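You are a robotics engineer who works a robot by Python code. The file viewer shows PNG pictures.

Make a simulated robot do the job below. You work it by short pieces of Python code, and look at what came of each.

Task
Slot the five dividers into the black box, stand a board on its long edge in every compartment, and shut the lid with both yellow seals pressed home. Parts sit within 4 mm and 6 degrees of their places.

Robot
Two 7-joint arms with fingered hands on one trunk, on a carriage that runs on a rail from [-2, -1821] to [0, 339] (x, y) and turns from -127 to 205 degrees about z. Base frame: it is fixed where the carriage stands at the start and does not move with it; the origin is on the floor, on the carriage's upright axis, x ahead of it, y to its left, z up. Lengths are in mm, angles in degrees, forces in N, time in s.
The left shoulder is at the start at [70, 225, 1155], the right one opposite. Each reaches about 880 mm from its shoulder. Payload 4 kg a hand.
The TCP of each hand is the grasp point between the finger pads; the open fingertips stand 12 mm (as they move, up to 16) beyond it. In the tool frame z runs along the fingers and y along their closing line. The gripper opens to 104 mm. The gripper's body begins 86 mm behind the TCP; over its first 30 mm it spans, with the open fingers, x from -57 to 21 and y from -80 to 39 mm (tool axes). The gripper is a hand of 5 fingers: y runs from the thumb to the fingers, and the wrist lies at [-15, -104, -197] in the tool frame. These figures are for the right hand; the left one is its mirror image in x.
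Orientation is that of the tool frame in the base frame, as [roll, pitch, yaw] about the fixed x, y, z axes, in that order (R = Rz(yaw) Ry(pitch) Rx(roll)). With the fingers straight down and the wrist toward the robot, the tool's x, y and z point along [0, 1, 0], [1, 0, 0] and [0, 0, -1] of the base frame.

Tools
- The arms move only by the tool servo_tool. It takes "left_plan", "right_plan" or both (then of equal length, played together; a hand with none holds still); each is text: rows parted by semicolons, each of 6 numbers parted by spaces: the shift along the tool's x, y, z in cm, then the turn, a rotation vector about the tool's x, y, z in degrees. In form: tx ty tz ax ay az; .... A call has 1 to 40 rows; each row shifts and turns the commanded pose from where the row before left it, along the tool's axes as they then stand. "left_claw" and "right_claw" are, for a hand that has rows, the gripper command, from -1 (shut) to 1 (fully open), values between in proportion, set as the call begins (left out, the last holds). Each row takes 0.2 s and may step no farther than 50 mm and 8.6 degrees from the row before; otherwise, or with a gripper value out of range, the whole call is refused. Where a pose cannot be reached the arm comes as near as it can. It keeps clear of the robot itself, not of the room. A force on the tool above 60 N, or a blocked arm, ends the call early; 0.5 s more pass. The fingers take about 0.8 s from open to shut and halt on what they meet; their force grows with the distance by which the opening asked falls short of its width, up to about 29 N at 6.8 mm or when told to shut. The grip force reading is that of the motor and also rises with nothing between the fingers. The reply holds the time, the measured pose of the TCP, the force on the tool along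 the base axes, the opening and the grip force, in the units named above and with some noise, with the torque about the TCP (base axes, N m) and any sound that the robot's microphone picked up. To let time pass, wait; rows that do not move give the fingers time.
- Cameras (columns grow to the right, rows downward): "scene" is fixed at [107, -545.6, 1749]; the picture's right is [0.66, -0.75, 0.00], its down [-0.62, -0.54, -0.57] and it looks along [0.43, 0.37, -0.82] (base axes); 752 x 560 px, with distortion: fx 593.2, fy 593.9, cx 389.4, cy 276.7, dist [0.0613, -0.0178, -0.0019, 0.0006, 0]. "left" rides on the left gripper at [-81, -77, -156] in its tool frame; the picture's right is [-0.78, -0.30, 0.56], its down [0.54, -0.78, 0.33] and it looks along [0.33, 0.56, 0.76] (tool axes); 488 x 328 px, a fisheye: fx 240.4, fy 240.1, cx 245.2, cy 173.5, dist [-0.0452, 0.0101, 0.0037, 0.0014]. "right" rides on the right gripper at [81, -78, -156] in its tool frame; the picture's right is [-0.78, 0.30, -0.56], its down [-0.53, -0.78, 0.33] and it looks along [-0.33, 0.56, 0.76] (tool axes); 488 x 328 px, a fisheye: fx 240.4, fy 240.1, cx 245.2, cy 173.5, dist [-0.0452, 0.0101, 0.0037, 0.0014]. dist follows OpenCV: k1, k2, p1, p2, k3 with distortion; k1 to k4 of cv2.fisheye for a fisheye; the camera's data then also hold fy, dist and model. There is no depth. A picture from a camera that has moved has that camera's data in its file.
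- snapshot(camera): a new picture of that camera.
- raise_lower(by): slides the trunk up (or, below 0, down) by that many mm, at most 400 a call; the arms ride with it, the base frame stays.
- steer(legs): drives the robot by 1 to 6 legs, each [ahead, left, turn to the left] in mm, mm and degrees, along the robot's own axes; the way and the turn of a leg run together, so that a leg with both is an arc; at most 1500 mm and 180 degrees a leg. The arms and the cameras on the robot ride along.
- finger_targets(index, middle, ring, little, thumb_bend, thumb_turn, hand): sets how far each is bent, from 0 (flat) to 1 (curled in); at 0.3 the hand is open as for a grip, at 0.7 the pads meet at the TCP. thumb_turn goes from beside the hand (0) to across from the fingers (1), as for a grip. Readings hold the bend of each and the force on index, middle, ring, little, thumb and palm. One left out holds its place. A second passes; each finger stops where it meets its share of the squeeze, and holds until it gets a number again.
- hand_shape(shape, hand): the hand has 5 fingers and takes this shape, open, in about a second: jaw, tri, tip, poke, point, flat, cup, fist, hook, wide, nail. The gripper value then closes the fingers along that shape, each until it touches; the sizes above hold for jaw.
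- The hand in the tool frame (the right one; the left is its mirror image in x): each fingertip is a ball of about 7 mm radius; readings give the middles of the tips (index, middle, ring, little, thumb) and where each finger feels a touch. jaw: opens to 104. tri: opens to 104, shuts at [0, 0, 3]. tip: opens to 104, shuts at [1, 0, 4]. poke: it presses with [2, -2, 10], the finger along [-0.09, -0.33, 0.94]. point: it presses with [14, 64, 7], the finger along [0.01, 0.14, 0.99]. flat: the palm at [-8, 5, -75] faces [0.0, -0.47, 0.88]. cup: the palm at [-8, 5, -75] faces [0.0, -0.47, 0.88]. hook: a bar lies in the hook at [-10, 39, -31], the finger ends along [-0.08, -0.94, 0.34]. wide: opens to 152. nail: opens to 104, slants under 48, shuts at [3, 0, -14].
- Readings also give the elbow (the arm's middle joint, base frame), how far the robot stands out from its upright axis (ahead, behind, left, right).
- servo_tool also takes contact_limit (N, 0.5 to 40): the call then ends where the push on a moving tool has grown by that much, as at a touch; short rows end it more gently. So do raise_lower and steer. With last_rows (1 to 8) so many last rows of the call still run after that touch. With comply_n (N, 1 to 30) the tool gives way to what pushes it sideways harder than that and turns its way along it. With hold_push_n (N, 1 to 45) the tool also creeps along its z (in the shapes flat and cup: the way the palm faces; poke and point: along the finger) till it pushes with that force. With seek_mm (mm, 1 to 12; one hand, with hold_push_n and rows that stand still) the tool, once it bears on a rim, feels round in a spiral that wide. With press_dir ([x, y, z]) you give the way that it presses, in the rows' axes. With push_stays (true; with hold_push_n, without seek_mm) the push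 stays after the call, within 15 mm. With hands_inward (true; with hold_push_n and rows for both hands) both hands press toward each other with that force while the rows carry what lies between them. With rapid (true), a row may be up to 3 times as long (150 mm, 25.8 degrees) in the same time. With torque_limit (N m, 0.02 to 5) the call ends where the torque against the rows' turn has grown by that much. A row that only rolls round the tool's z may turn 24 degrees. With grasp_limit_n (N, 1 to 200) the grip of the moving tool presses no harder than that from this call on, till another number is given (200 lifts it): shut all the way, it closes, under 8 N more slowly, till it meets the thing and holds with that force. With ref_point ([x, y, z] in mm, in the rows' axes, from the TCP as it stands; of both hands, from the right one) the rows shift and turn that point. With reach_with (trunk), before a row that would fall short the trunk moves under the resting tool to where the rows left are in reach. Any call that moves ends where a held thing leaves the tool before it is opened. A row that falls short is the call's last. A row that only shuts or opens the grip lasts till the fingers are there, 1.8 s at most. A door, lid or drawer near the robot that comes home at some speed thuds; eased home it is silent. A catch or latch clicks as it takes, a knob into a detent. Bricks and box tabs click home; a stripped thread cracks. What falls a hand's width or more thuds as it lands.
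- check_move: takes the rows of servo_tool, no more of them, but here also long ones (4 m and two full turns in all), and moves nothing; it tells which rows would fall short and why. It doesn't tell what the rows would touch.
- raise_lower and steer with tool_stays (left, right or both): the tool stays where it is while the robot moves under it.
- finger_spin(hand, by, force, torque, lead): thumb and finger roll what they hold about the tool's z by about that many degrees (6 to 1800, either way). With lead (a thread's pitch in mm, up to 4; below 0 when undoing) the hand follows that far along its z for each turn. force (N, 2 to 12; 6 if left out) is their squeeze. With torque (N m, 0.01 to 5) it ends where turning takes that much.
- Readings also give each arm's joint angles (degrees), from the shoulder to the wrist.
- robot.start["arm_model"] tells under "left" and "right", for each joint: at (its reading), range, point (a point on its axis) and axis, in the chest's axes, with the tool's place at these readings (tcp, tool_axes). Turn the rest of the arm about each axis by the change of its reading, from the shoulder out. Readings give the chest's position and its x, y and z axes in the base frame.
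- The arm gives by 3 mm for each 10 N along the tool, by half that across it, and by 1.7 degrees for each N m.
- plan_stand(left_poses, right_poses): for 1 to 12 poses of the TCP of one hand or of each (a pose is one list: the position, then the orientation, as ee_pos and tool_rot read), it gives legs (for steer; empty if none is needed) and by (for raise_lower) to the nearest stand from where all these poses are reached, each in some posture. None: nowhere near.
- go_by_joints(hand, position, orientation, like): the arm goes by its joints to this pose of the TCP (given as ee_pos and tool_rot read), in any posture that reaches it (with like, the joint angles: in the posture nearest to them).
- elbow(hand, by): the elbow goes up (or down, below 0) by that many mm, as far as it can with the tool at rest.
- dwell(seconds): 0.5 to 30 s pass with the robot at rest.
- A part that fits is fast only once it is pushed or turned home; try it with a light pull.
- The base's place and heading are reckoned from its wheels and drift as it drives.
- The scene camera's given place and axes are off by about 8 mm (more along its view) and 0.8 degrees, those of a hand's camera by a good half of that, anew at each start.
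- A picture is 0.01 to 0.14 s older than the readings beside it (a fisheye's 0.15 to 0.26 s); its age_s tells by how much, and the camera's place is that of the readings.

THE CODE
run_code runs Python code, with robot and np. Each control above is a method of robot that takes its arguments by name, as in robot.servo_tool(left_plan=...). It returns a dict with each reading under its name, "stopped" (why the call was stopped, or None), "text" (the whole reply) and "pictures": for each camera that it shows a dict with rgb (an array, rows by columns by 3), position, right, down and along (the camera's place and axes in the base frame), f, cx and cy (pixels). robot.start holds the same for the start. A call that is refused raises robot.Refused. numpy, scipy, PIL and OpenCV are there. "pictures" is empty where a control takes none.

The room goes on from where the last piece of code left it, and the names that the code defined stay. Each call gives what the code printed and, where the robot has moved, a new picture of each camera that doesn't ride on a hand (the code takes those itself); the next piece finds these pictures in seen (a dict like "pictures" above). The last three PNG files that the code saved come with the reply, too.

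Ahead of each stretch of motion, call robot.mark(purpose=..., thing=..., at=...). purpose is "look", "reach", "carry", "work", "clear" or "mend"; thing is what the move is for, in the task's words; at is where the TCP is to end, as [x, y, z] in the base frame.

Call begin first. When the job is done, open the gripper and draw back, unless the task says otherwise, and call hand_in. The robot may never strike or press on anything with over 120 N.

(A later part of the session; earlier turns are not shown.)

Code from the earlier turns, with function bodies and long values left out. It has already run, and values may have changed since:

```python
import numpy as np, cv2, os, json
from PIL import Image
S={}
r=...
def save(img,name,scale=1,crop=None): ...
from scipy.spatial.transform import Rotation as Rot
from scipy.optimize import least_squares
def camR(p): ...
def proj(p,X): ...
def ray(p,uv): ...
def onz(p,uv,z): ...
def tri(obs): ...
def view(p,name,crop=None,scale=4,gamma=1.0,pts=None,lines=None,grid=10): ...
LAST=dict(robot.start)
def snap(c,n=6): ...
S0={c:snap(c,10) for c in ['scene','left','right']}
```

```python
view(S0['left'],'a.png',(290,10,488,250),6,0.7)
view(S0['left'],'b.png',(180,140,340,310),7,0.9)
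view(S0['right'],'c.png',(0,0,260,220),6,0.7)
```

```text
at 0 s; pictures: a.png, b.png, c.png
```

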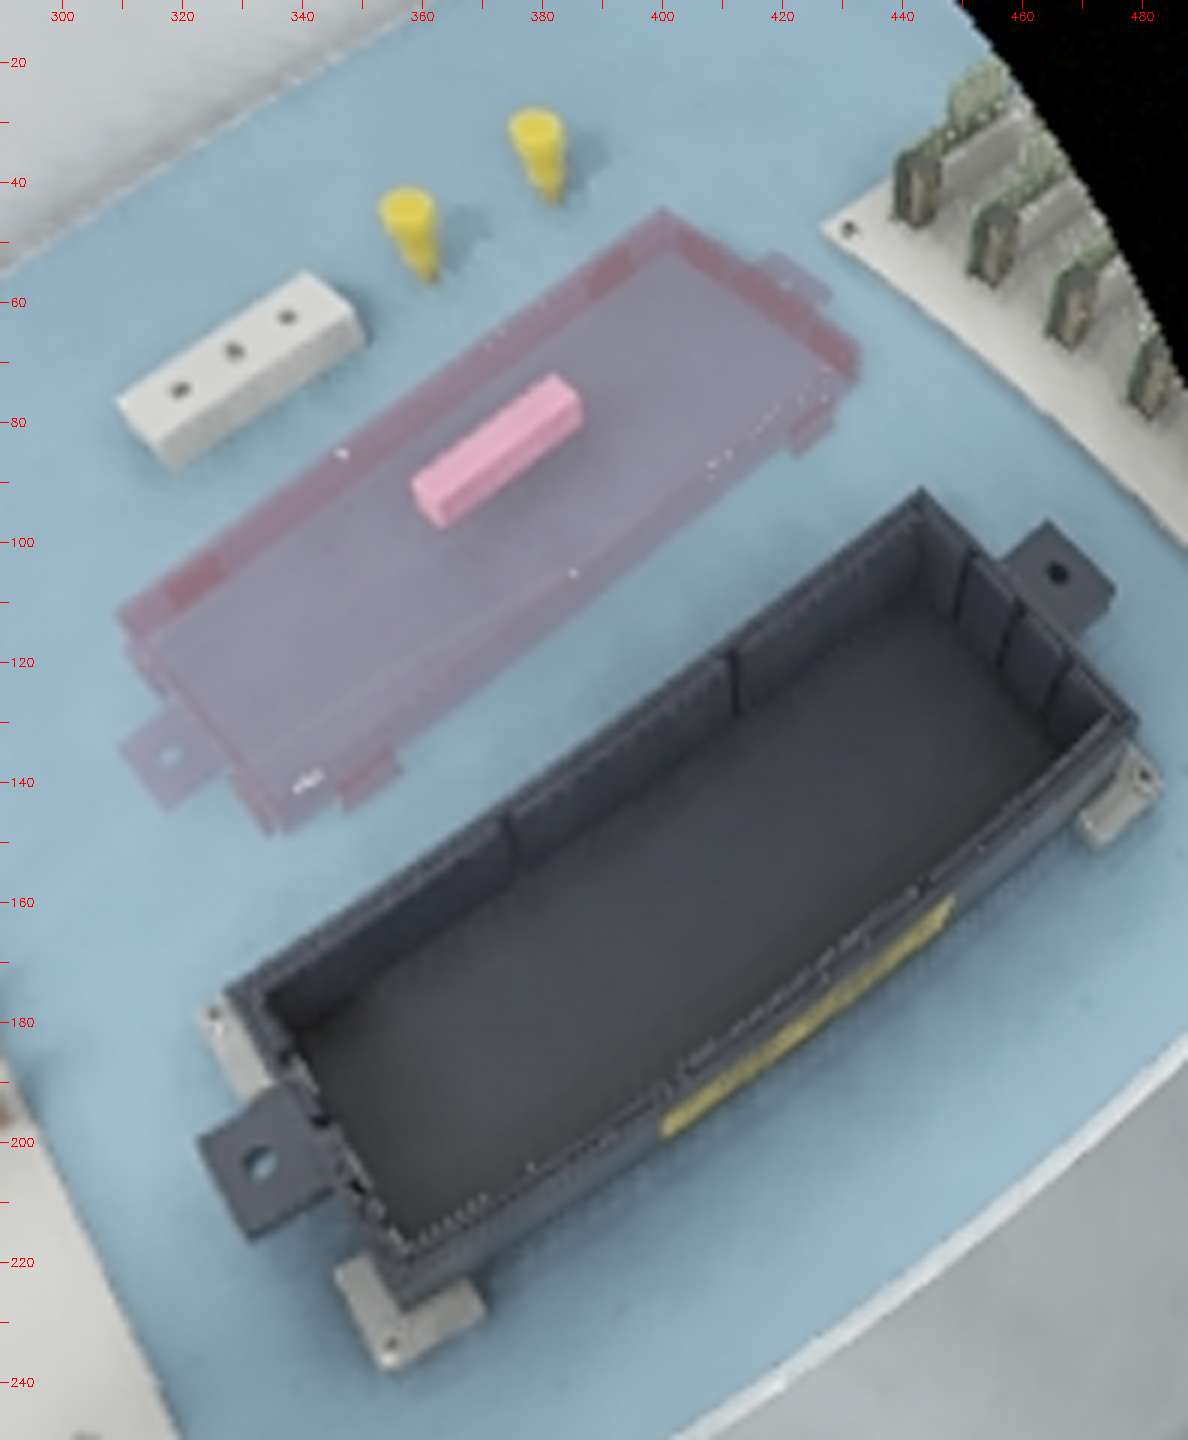

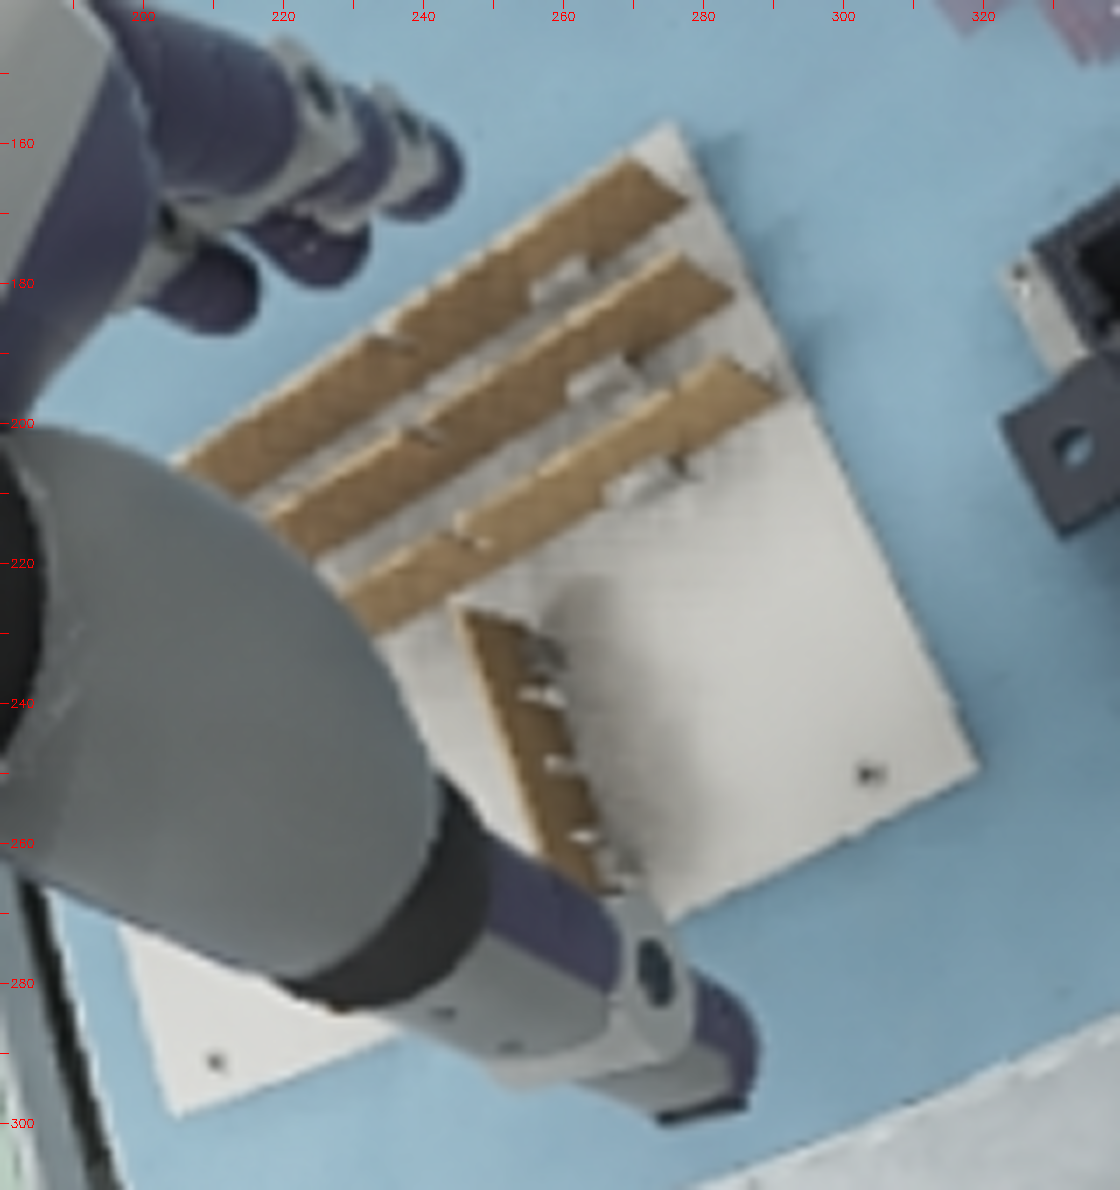

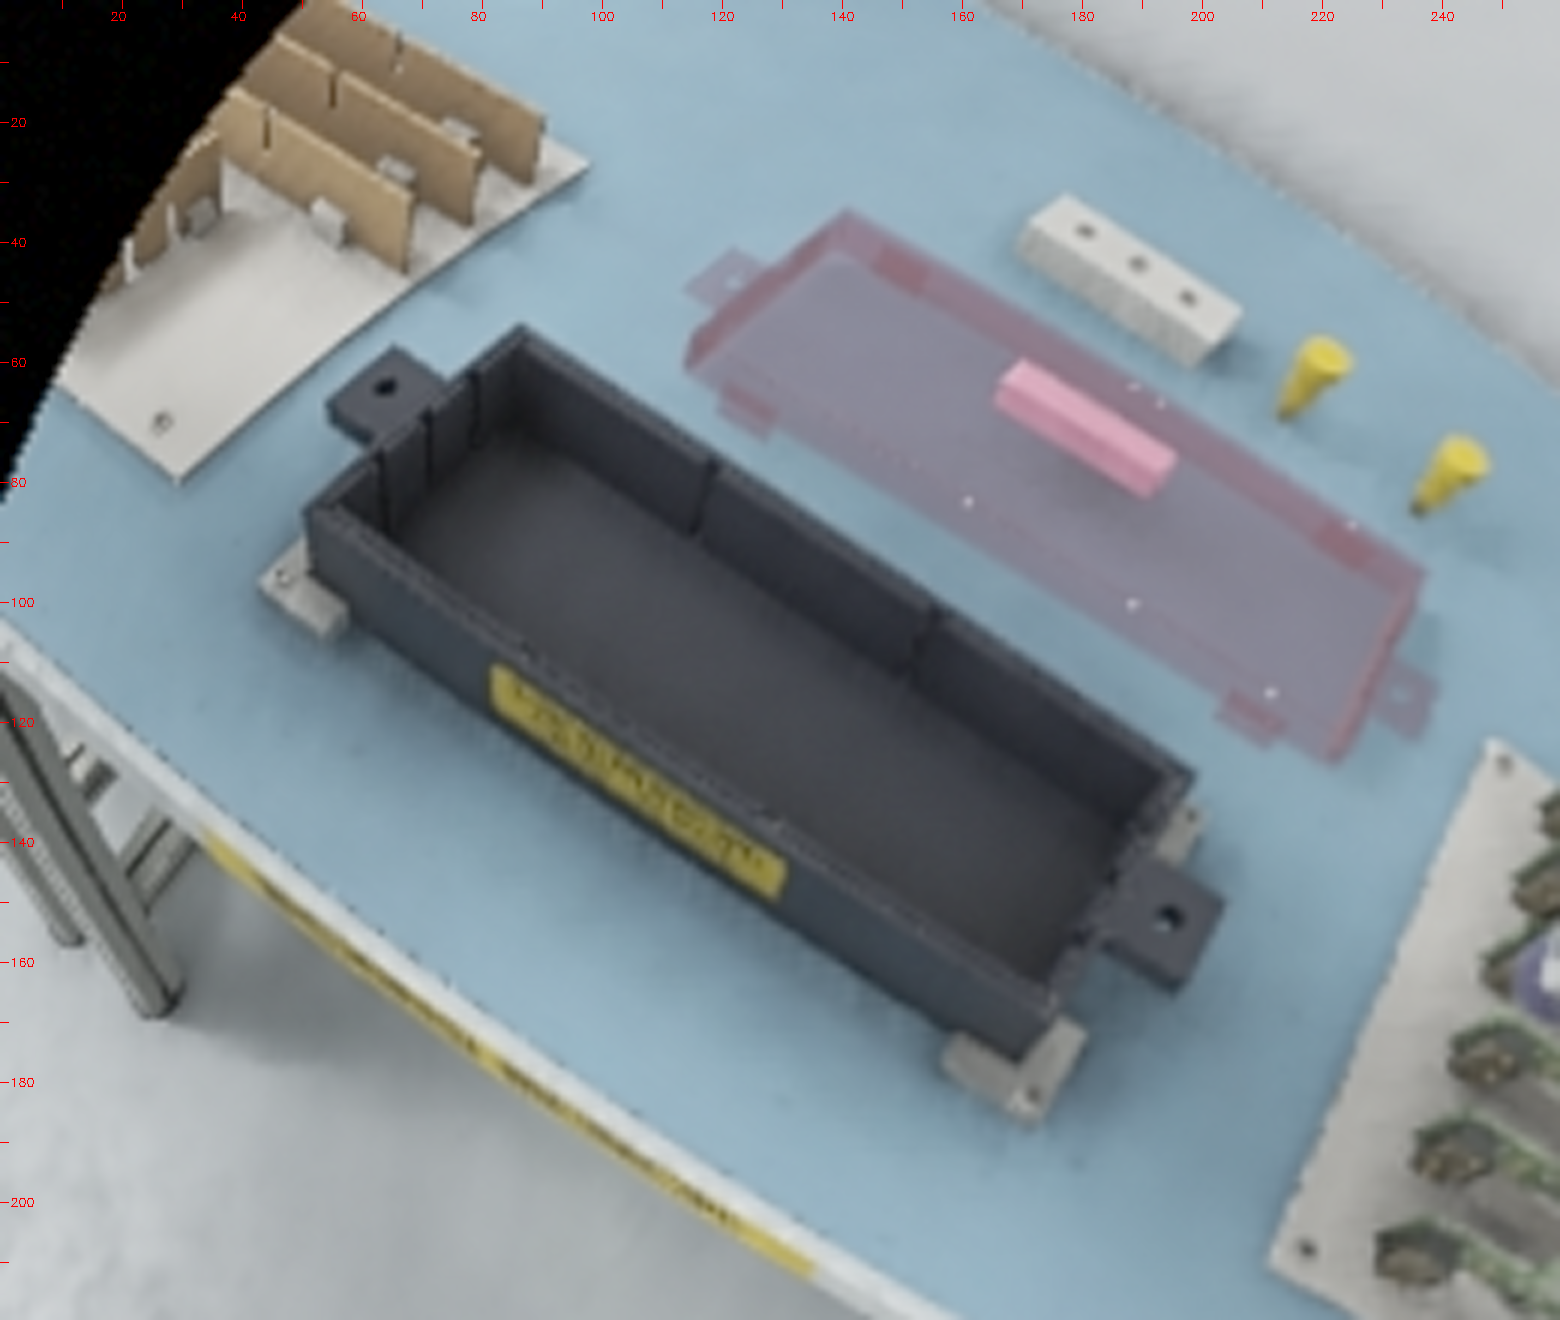

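```python
def U(x0,y0,s): return lambda X,Y:(x0+(X+.5)/s-.5,y0+(Y+.5)/s-.5)
sa,sb,sc=U(180,130,7),U(290,190,5),U(465,315,6); la,lb=U(290,10,6),U(180,140,7); rr=U(0,0,6)
PICS={'s0':S0['scene'],'l0':S0['left'],'r0':S0['right']}
OBS=[] # (pic,landmark,uv,sigma)
def add(name,sig=0.4,**k):
    for pic,uv in k.items(): OBS.append((pic,name,np.array(uv,float),sig))
add('earL',s0=sb(168,335),l0=la(260,1163),r0=rr(385,387))
add('earR',l0=la(1058,573),r0=rr(1171,916))
add('h1',s0=sb(885,124),l0=la(180,390),r0=rr(1086,231))
add('hm',s0=sb(942,158),l0=la(234,351),r0=rr(1138,264))
add('h2',s0=sb(998,193),l0=la(288,317),r0=rr(1188,298))
add('bFL',s0=sc(537,96),l0=la(849,229),r0=rr(1504,764))
add('bNL',s0=sc(91,635),r0=rr(1306,1249))
add('dNR',s0=sa(693,882),l0=lb(870,773),r0=rr(163,421))
add('dNL',s0=sa(155,469),l0=lb(217,1061))
add('dcFR',.6,s0=sa(1269,520),l0=lb(670,119),r0=rr(591,163))
add('dcNR',.6,s0=sa(729,962),l0=lb(980,768),r0=rr(178,482))
add('dcNL',.6,s0=sa(67,452),l0=lb(174,1116))
add('seal1',.6,s0=sb(1134,253),l0=la(406,205),r0=rr(1325,357))
add('seal2',.6,s0=sb(1296,353),l0=la(536,126),r0=rr(1463,458))
add('boxFL',.7,s0=sb(291,278),l0=la(222,990),r0=rr(521,323))
add('boxFR',.7,l0=la(922,486),r0=rr(1196,773))
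add('kNL',s0=sb(79,487),l0=la(391,1343),r0=rr(283,577))
add('kNR',l0=la(1144,776),r0=rr(1033,1094))
add('kFR',s0=sb(911,747),r0=rr(1191,817))
add('lidL',.6,s0=sb(509,214),l0=la(170,757),r0=rr(735,281))
add('lidR',.6,s0=sb(1191,628),l0=la(785,284),r0=rr(1402,694))
add('bcFL',.6,s0=sc(526,60),l0=la(820,228),r0=rr(1491,736))
add('bcNL',.6,s0=sc(45,640),r0=rr(1268,1265))
add('L3tr',.7,s0=sa(1182,476),l0=lb(632,153),r0=rr(543,118))
add('L2tr',.7,s0=sa(1097,541),l0=lb(677,249),r0=rr(480,151))
add('L1tr',.7,s0=sa(1010,609),l0=lb(724,353),r0=rr(411,195))
add('S2tf',.7,s0=sa(713,484),l0=lb(457,603))
CAL={c:np.zeros(6) for c in ['scene','left','right']}
def corr(p,cal=None,extra=None):
    c=(CAL if cal is None else cal)[p['cam']]
    R=camR(p); q=dict(p)
    q['position']=p['position']+R.T@c[:3]
    R2=Rot.from_rotvec(np.radians(c[3:])).as_matrix().T@R
    if extra is not None:
        q['position']=q['position']+extra[:3]; R2=R2@Rot.from_rotvec(np.radians(extra[3:])).as_matrix().T
    q['right'],q['down'],q['along']=R2
    return q
LM={}
def BA(extra_res=None,verbose=True):
    global CAL,LM,EX
    names=sorted({o[1] for o in OBS}); names=[n for n in names if sum(o[1]==n for o in OBS)>1]
    pn=[k for k in PICS if PICS[k]['cam']!='scene' and any(o[0]==k for o in OBS)]
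    for n in names:
        if n not in LM: LM[n]=tri([(corr(PICS[o[0]]),o[2]) for o in OBS if o[1]==n])[0]
    cams=['scene','left','right']
    x0=np.r_[np.concatenate([CAL[c] for c in cams]),np.concatenate([LM[n] for n in names]),np.zeros(6*len(pn))]
    by={}
    for o in OBS:
        if o[1] in names: by.setdefault(o[0],[]).append(o)
    def un(x):
        cal={c:x[6*i:6*i+6] for i,c in enumerate(cams)}
        lm={n:x[18+3*i:21+3*i] for i,n in enumerate(names)}
        ex={k:x[18+3*len(names)+6*i:24+3*len(names)+6*i] for i,k in enumerate(pn)}
        return cal,lm,ex
    def f(x):
        cal,lm,ex=un(x); res=[]
        for k,os_ in by.items():
            q=corr(PICS[k],cal,ex.get(k)); uv=proj(q,[lm[o[1]] for o in os_])
            res.append(((uv-np.array([o[2] for o in os_]))/np.array([o[3] for o in os_])[:,None]).ravel())
        res.append(cal['scene']/np.array([5,5,8,.5,.5,.5]))
        for c in ['left','right']: res.append(cal[c]/np.array([3,3,4,.3,.3,.3]))
        for k in pn: res.append(ex[k]/np.array([.4,.4,.4,.06,.06,.06]))
        if extra_res: res.append(extra_res(lm,cal))
        return np.concatenate(res)
    s=least_squares(f,x0,loss='soft_l1',f_scale=2)
    CAL,lm,EX=un(s.x); LM.update(lm)
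    cov=np.linalg.inv(s.jac.T@s.jac); sd=np.sqrt(np.diag(cov))
    if verbose:
        for i,c in enumerate(cams): print(c,CAL[c].round(2),sd[6*i:6*i+6].round(2))
        for i,n in enumerate(names):
            e=[(o[0],)+tuple((proj(corr(PICS[o[0]],None,EX.get(o[0])),LM[n])[0]-o[2]).round(1).tolist()) for o in OBS if o[1]==n]
            print(n,LM[n].round(1),sd[18+3*i:21+3*i].round(1),[a for a in e if max(abs(a[1]),abs(a[2]))>0.65])
    print('cost',s.cost,len(s.fun))
np.set_printoptions(suppress=True,linewidth=160)
BA()
```

```text
scene [ 0.1   0.44 -1.96  0.62 -0.01 -0.52] [3.87 4.   7.12 0.24 0.22 0.23]
left [-0.16  0.22 -3.59  0.02  0.13 -0.21] [2.66 2.29 3.41 0.22 0.26 0.22]
right [-0.94 -0.85  3.32 -0.39 -0.12  0.18] [2.41 2.42 3.06 0.27 0.24 0.21]
L1tr [605.8  62.  859.3] [4.9 4.3 6.7] []
L2tr [640.5  61.7 859.4] [5.3 4.4 6.8] []
L3tr [677.2  63.3 855.4] [5.8 4.5 7. ] []
S2tf [583.2 160.1 858.2] [ 6.4  7.8 11.2] []
bFL [ 711.8 -413.7  820.1] [5.6 3.9 6.5] []
bNL [ 485.4 -414.8  822.6] [3.7 3.7 6.4] []
bcFL [ 720.6 -404.3  819.6] [5.8 3.9 6.7] []
bcNL [ 476.  -406.1  820.5] [3.8 3.6 6.8] []
boxFL [587.6 -20.7 855.5] [4.5 3.5 6.3] []
boxFR [ 588.1 -307.2  858.3] [4.7 3.3 6.6] []
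dNL [496.6 320.  818.6] [4.6 8.9 9.7] []
dNR [497.2  82.4 820.7] [3.7 4.1 6.4] []
dcFR [706.5  57.6 817.7] [6.  4.4 7.3] []
dcNL [483.4 345.1 818.6] [ 4.9 10.8 11.4] []
dcNR [485.   55.6 818.9] [3.7 4.  6.7] []
earL [535.5  -6.6 858.1] [3.8 3.3 5.8] []
earR [ 538.  -322.6  858.6] [4.  3.1 6. ] []
h1 [ 817.9 -134.5  834.6] [6.6 3.2 6.5] []
h2 [ 819.  -190.5  834.1] [6.6 3.2 6.5] []
hm [ 818.8 -162.9  834.6] [6.6 3.2 6.5] []
kFR [ 594.6 -316.1  829. ] [4.7 3.1 6.6] []
kNL [478.1 -13.7 825.5] [3.5 3.3 6.1] []
kNR [ 479.7 -316.   828.1] [3.6 3.1 6.4] []
lidL [687.2 -44.9 822.9] [5.5 3.5 6.8] []
lidR [ 703.6 -361.6  825.8] [5.5 3.6 6.5] []
seal1 [ 811.9 -256.   856.3] [6.6 3.3 6.4] []
seal2 [ 811.2 -329.2  857.1] [6.6 3.5 6.4] []
cost 6.745706698475516 174
at 0 s; pictures: none, as the robot has not moved
```

```python
def C(k): 
    return corr(PICS[k],None,EX.get(k))
def rect(p,O,A,B,na,nb,res=0.2,gamma=1.0):
    # image plane: col along A, row along B
    O,A,B=[np.array(v,float) for v in (O,A,B)]
    a=np.arange(0,na,res); b=np.arange(0,nb,res)
    G=O+a[None,:,None]*A+b[:,None,None]*B
    uv=proj(p,G.reshape(-1,3)).reshape(len(b),len(a),2).astype(np.float32)
    im=cv2.remap(p['rgb'].astype(np.float32),uv[...,0],uv[...,1],cv2.INTER_CUBIC)
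    return (np.clip(im/255,0,1)**gamma*255).astype(np.uint8)
def ticks(im,a0,sa_,b0,sb_,res,step=10,full=False):
    im=im.copy(); H,W=im.shape[:2]
    lo,hi=sorted([a0,a0+sa_*W*res])
    for v in np.arange(np.ceil(lo/step)*step,hi,step):
        X=int(round((v-a0)*sa_/res)); cv2.line(im,(X,0),(X,H if full else 8),(255,0,0),1)
        if round(v/step)%2==0: cv2.putText(im,'%d'%v,(X-14,20),0,.4,(255,0,0),1)
    lo,hi=sorted([b0,b0+sb_*H*res])
    for v in np.arange(np.ceil(lo/step)*step,hi,step):
        Y=int(round((v-b0)*sb_/res)); cv2.line(im,(0,Y),(W if full else 8,Y),(255,0,0),1)
        if round(v/step)%2==0: cv2.putText(im,'%d'%v,(10,Y+4),0,.4,(255,0,0),1)
    return im
def top(p,xr,yr,z,res=0.25,gamma=1.0,step=10):
    im=rect(p,[xr[1],yr[1],z],[0,-1,0],[-1,0,0],yr[1]-yr[0],xr[1]-xr[0],res,gamma)
    return ticks(im,yr[1],-1,xr[1],-1,res,step)
def front(p,x,yr,zr,res=0.25,gamma=1.0,step=10):
    im=rect(p,[x,yr[1],zr[1]],[0,-1,0],[0,0,-1],yr[1]-yr[0],zr[1]-zr[0],res,gamma)
    return ticks(im,yr[1],-1,zr[1],-1,res,step)
def side(p,y,xr,zr,res=0.25,gamma=1.0,step=10):
    im=rect(p,[xr[0],y,zr[1]],[1,0,0],[0,0,-1],xr[1]-xr[0],zr[1]-zr[0],res,gamma)
    return ticks(im,xr[0],1,zr[1],-1,res,step)
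def sv(name,ims,ax=0):
    if ax==0:
        W=max(i.shape[1] for i in ims); ims=[np.pad(i,((0,3),(0,W-i.shape[1]),(0,0))) for i in ims]
    else:
        H=max(i.shape[0] for i in ims); ims=[np.pad(i,((0,H-i.shape[0]),(0,3),(0,0))) for i in ims]
    Image.fromarray(np.concatenate(ims,ax)).save(name)
sv('a.png',[top(C(k),(475,600),(-345,15),858,0.25,0.6) for k in ['s0','l0','r0']])
sv('b.png',[top(C('s0'),(470,720),(40,360),858,0.25)])
sv('c.png',[top(C('s0'),(465,735),(-680,-395),850,0.22)])
```

```text
at 0 s; pictures: a.png, b.png, c.png
```

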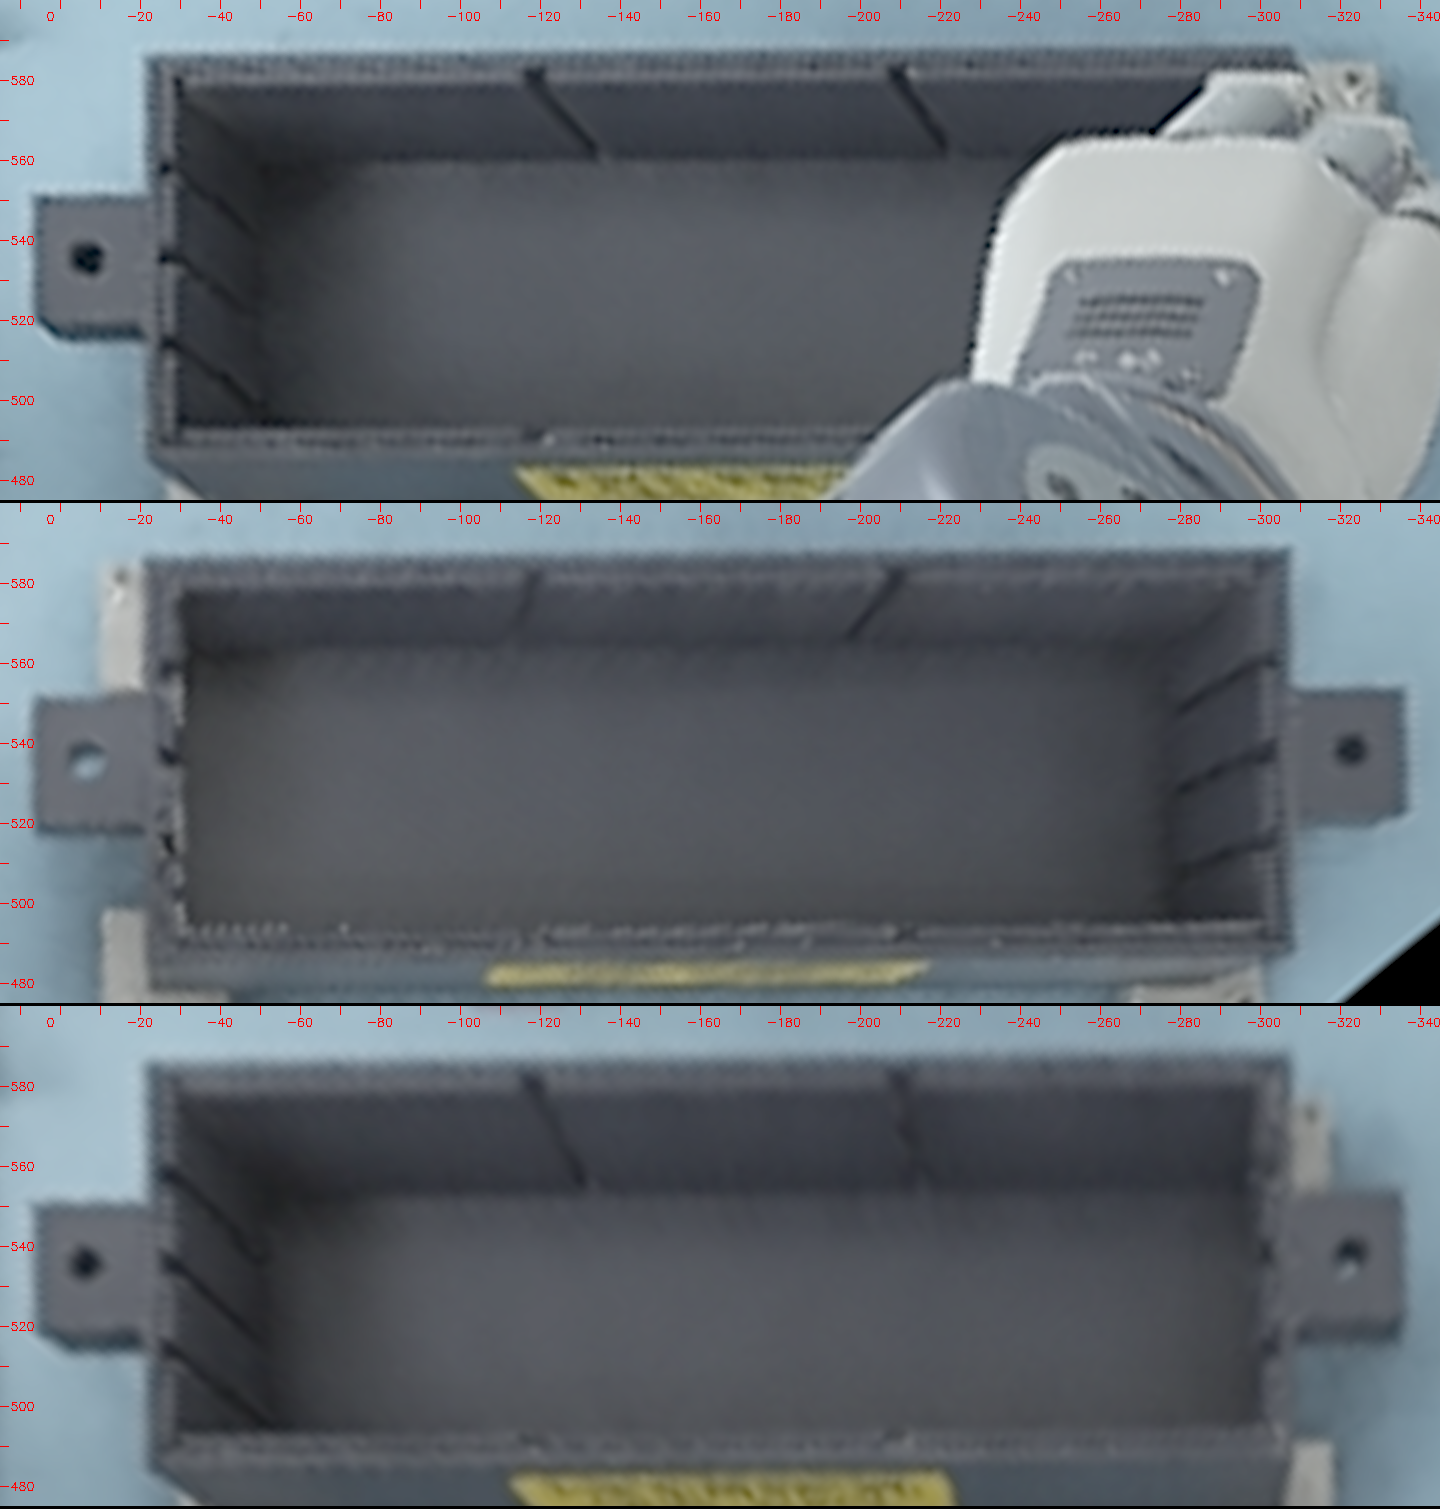

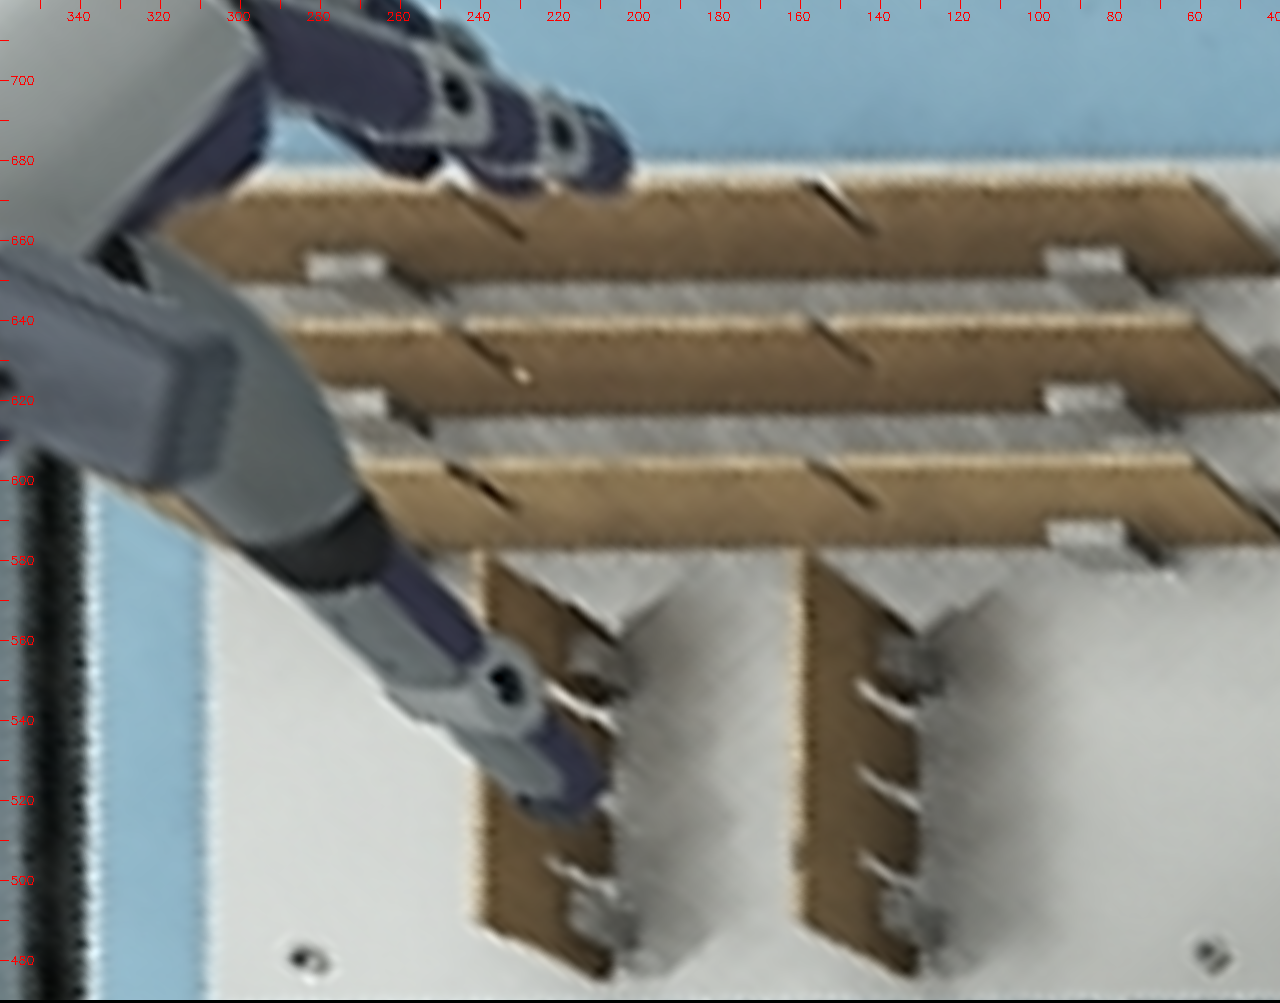

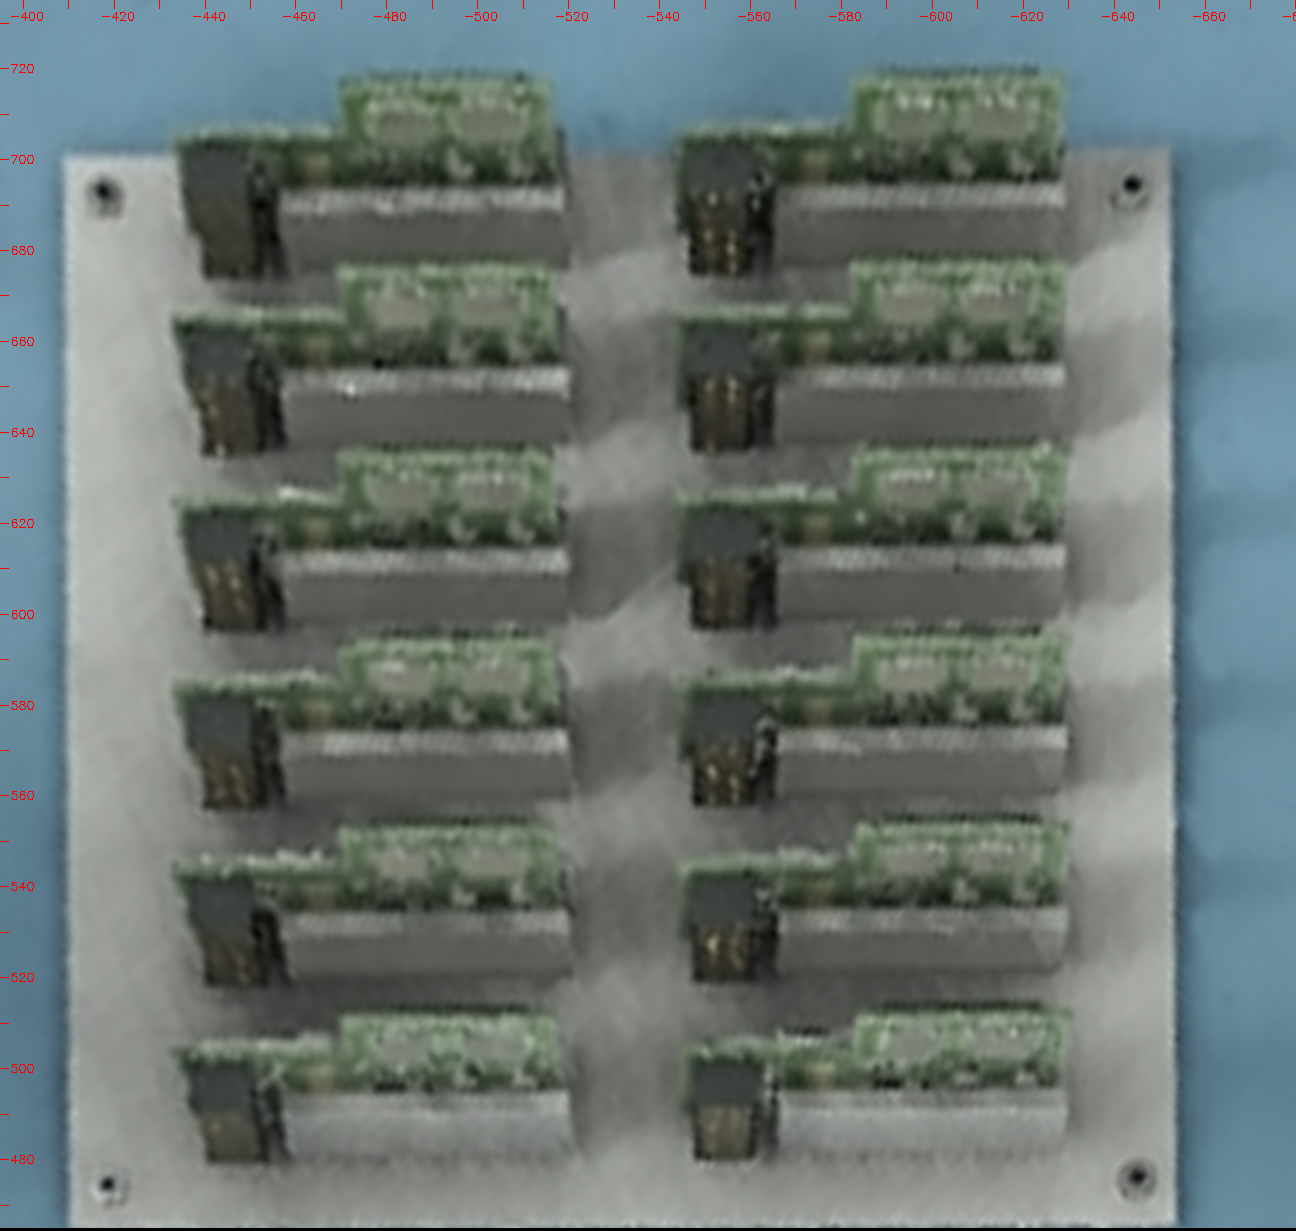

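```python
sv('a.png',[front(C(k),603.5,(40,350),(810,870),0.22) for k in ['s0','l0','r0']]+[side(C(k),159,(470,600),(810,870),0.22) for k in ['s0','l0']])
view(S0['right'],'b.png',(200,110,330,250),9,0.8)
view(S0['left'],'c.png',(415,10,488,110),10,0.8)
```

```text
at 0 s; pictures: a.png, b.png, c.png
```

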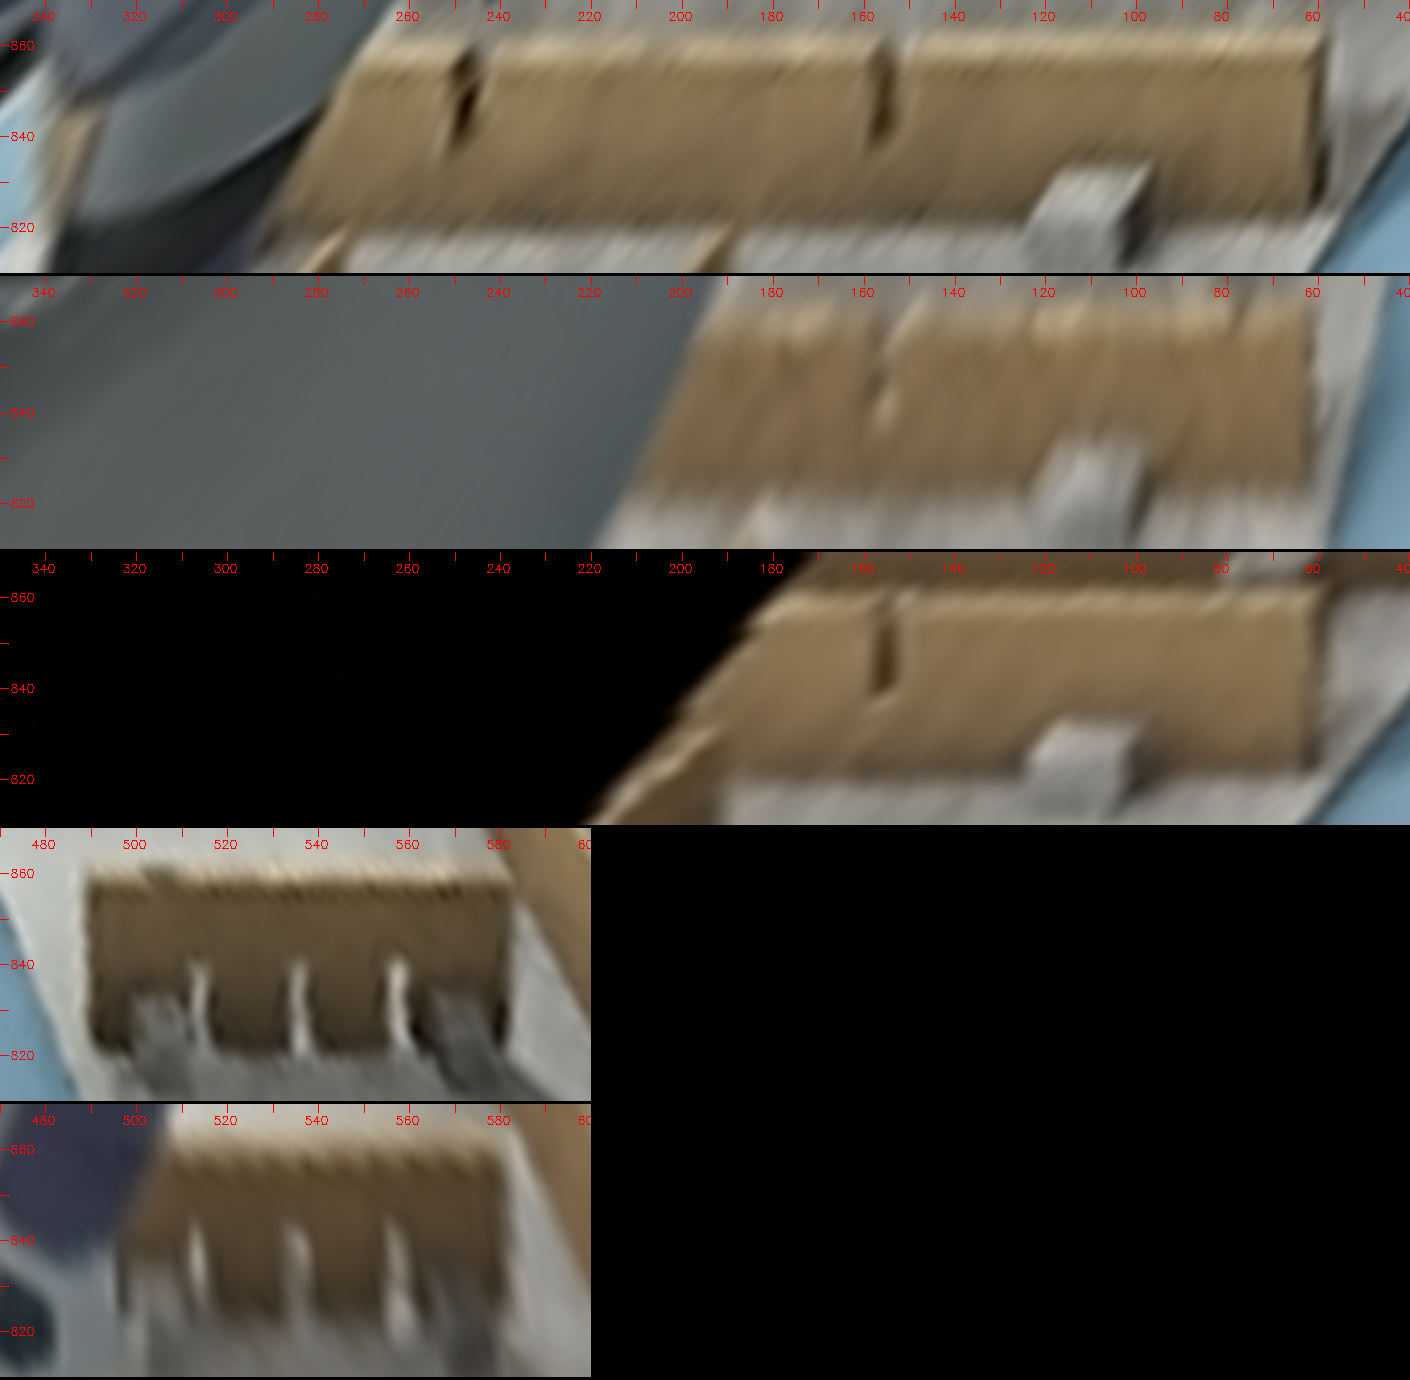

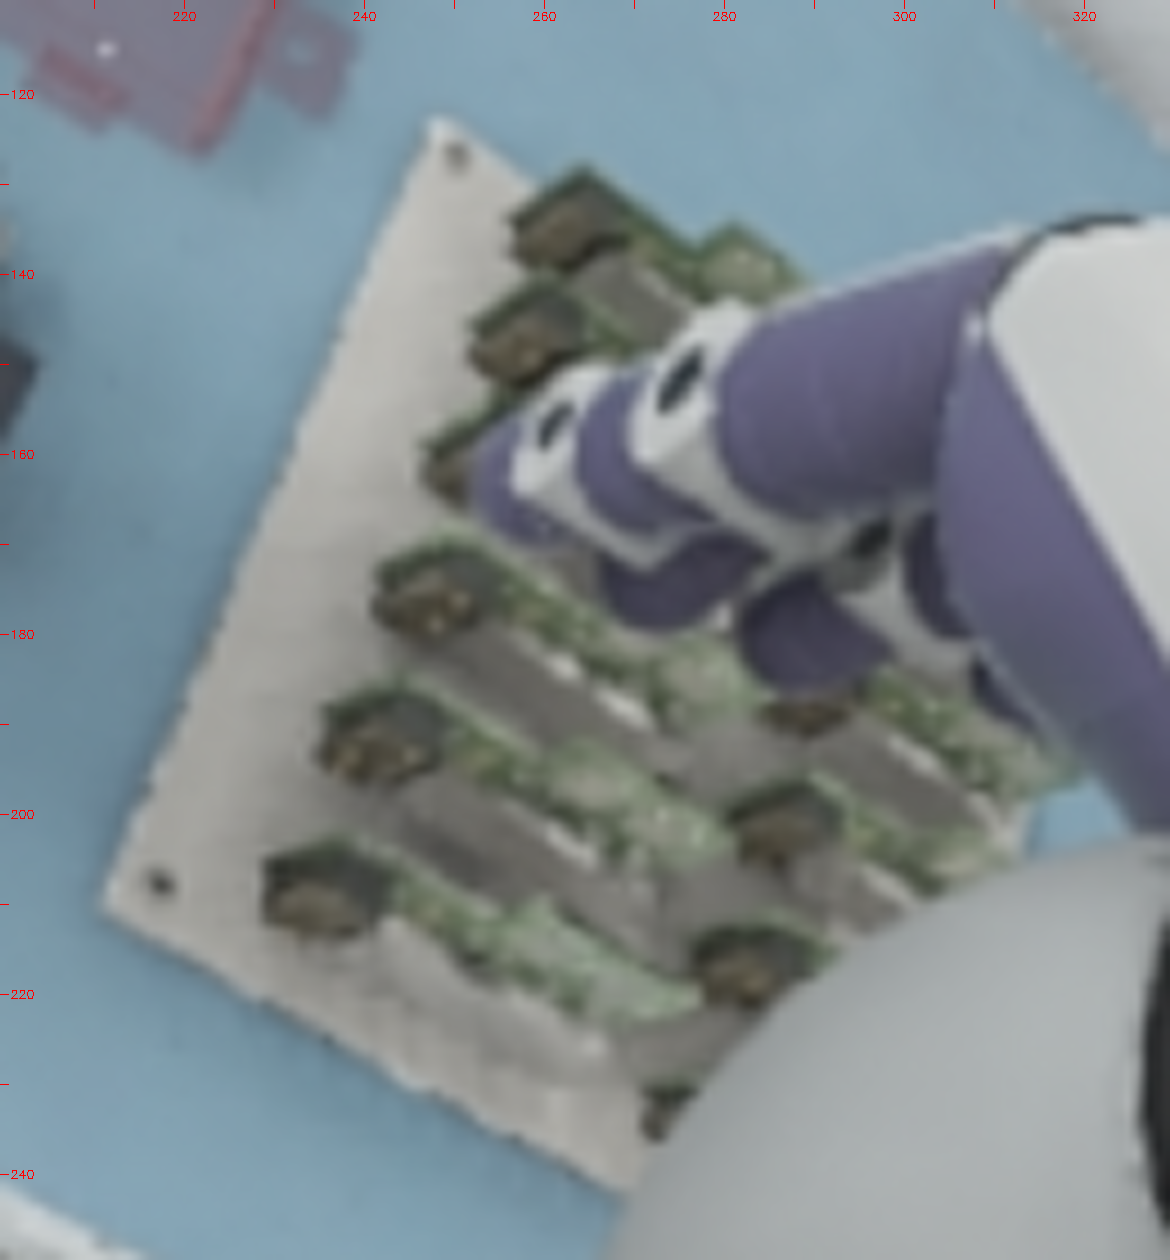

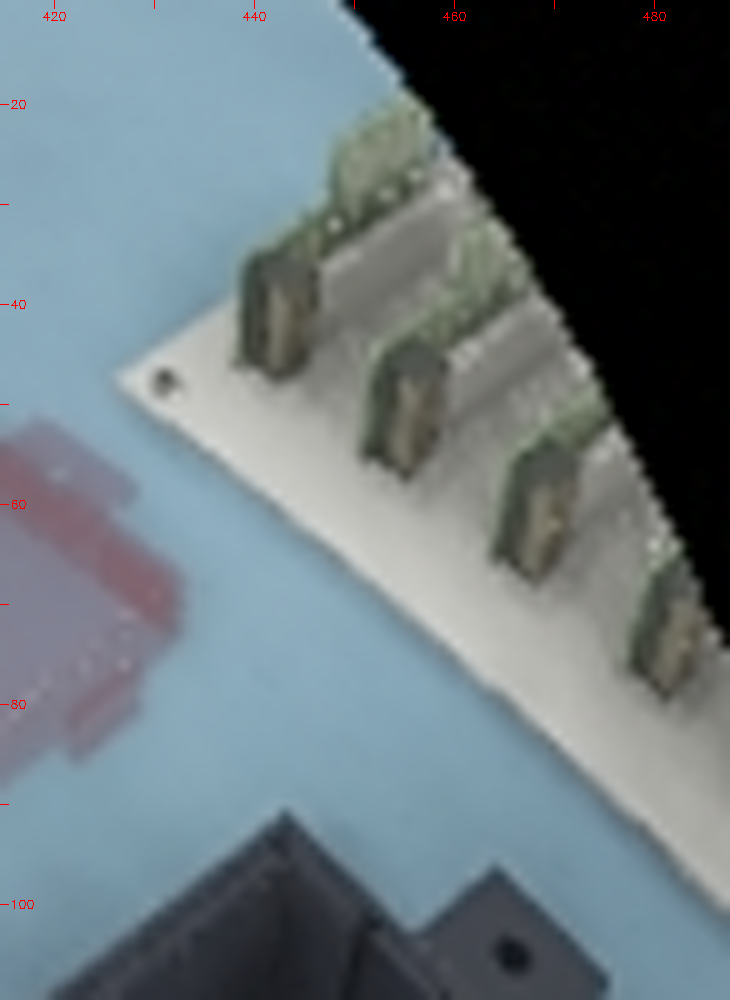

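```python
def RM(rpy): return Rot.from_euler('xyz',rpy,degrees=True).as_matrix()
def RPY(R): return Rot.from_matrix(R).as_euler('xyz',degrees=True)
def Rz(a): return Rot.from_euler('z',a,degrees=True).as_matrix()
def Ry(a): return Rot.from_euler('y',a,degrees=True).as_matrix()
def Rx(a): return Rot.from_euler('x',a,degrees=True).as_matrix()
RD=RM([180,0,90])
CMD={h:[np.array(robot.start[h+'_ee_pos'],float),RM(robot.start[h+'_tool_rot'])] for h in ['left','right']}
def claw(w): return float(np.clip(w/52-1,-1,1))
def curve(pts,blend):
    pts=[np.array(p,float) for p in pts]; out=[pts[0]]
    for i in range(1,len(pts)-1):
        a,b,c=pts[i-1],pts[i],pts[i+1]; la_,lb_=np.linalg.norm(b-a),np.linalg.norm(c-b)
        bl=blend[i-1] if hasattr(blend,'__len__') else blend
        ra=min(bl,la_*(0.95 if i==1 else .5)); rb=min(bl,lb_*(0.95 if i==len(pts)-2 else .5))
        A=b+(a-b)/la_*ra; Cc=b+(c-b)/lb_*rb
        for t in np.linspace(0,1,16): out.append((1-t)**2*A+2*t*(1-t)*b+t*t*Cc)
    out.append(pts[-1]); out=np.array(out)
    s=np.r_[0,np.cumsum(np.linalg.norm(np.diff(out,axis=0),axis=1))]
    return out,s
def plan(h,pts,R1=None,v=42,acc=14,blend=40,w=7.5,n=None,rot_span=(0,1),start=None):
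    p0,R0=CMD[h] if start is None else start
    if R1 is None: R1=R0
    Q,s=curve([p0]+list(pts),blend); L=s[-1]
    rv=Rot.from_matrix(R0.T@R1).as_rotvec(); ang=np.degrees(np.linalg.norm(rv))
    def prof(N):
        k=np.arange(N)+.5; vv=np.minimum(np.minimum(k,N-k)*acc,v); return vv
    N=n
    if N is None:
        N=1
        while prof(N).sum()<L: N+=1
    while True:
        vv=prof(N); u=np.cumsum(vv)/vv.sum()
        f=np.clip((u-rot_span[0])/(rot_span[1]-rot_span[0]),0,1)
        if n is not None or np.max(np.diff(np.r_[0,f]))*ang<=w: break
        N+=1
    return [(np.array([np.interp(a*L,s,Q[:,j]) for j in range(3)]),R0@Rot.from_rotvec(rv*b).as_matrix()) for a,b in zip(u,f)]
def rows(h,poses,start=None):
    p,R=CMD[h] if start is None else start; out=[]
    for q,Q in poses:
        t=R.T@(q-p)/10; a=np.degrees(Rot.from_matrix(R.T@Q).as_rotvec())
        out.append(' '.join('%.4f'%x for x in np.r_[t,a])); p,R=q,Q
    return '; '.join(out)
def rep(r,hs,full=False):
    print('t',r.get('time'),'stopped',r['stopped'],[ (k,r[k]) for k in r if 'sound' in k or 'heard' in k])
    for h in hs:
        e=np.array(r[h+'_ee_pos']); dr=np.degrees(Rot.from_matrix(RM(r[h+'_tool_rot'])@CMD[h][1].T).as_rotvec())
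        print(h,'pos',e,'rot',r[h+'_tool_rot'],'d',(e-CMD[h][0]).round(1),dr.round(2),'F',r[h+'_contact_force'],'T',r[h+'_ft_torque'],'w',r[h+'_grip_width'],'gf',r[h+'_grasp_force'])
        print('   ff',r[h+'_finger forces'],'tips',r[h+'_fingertips'],'q',r[h+'_joint angles'])
    known=set(robot.start.keys())
    ex={k:v for k,v in r.items() if k not in known}
    if ex: print('   extra',ex)
    if full: print(r['text'])
LOG=[]
def servo(left=None,right=None,lw=None,rw=None,full=False,quiet=False,**k):
    global LAST
    a={}; P={'left':left,'right':right}
    if left is not None and right is not None:
        N=max(len(left),len(right)); P={h:P[h]+[P[h][-1]]*(N-len(P[h])) for h in P}
    hs=[h for h in P if P[h] is not None]
    for h in hs: a[h+'_plan']=rows(h,P[h])
    if lw is not None: a['left_claw']=claw(lw)
    if rw is not None: a['right_claw']=claw(rw)
    r=robot.servo_tool(**a,**k); LAST.update(r); LOG.append(r)
    for h in hs:
        CMD[h]=[P[h][-1][0].copy(),P[h][-1][1].copy()]
    if not quiet: rep(r,hs,full)
    if r['stopped'] or 'hold_push_n' in k or 'comply_n' in k:
        for h in hs: CMD[h]=[np.array(r[h+'_ee_pos'],float),RM(r[h+'_tool_rot'])]
    return r
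def still(h,n): return [(CMD[h][0].copy(),CMD[h][1].copy())]*n
def chk(h,poses):
    r=robot.check_move(**{h+'_plan':rows(h,poses)}); print(r['text'])
for i in range(4):
    p=robot.snapshot(camera='left')['pictures']['left']; print(p['position'],p['along'])
P=lambda *a:np.array(a,float)
chk('left',[(P(605,200,910),RD),(P(605,200,855),RD),(P(676,200,855),RD),(P(676,200,910),RD),(P(559,-164,910),RD),(P(559,-164,855),RD),(P(515,-164,855),RD),(P(515,-164,920),RD),(P(536,160,920),Rz(-90)@RD),(P(536,160,855),Rz(-90)@RD),(P(536,160,920),Rz(-90)@RD),(P(536,-210,920),Rz(-90)@RD),(P(536,-210,855),Rz(-90)@RD)])
chk('right',[(P(505,-490,920),RD),(P(505,-490,860),RD),(P(505,-606,860),RD),(P(706,-606,860),RD),(P(706,-490,860),RD),(P(570,-90,920),RD),(P(505,-90,860),RD),(P(505,-270,860),RD),(P(695,-200,840),RD),(P(812,-256,850),RD),(P(536,-6,880),RD)])
```

```text
[ 412.5  -42.8 1233.9] [ 0.5546  0.3342 -0.7621]
[ 412.5  -42.8 1233.9] [ 0.5546  0.3342 -0.7621]
[ 412.5  -42.8 1233.9] [ 0.5546  0.3342 -0.7621]
[ 412.5  -42.8 1233.9] [ 0.5546  0.3342 -0.7621]
every row is in reach
left fingertips at the last pose, as now bent (base frame): [[529.0, -268.0, 853.0], [546.0, -270.0, 852.0], [563.0, -271.0, 856.0], [578.0, -268.0, 875.0], [536.0, -151.0, 854.0]]
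right hand would fall short: row 3, 4, 5 (row 3: joint 7 at its end (1 is at the shoulder); short by 63.0 mm and 0.0 degrees; another posture of the arm reaches the last pose; with reach_with the robot looks for a place from which the rows are in reach)
right fingertips at the last pose, as now bent (base frame): [[594.0, 0.0, 879.0], [595.0, -17.0, 878.0], [595.0, -34.0, 882.0], [593.0, -49.0, 901.0], [477.0, -6.0, 880.0]]
at 0 s; pictures: scene
```

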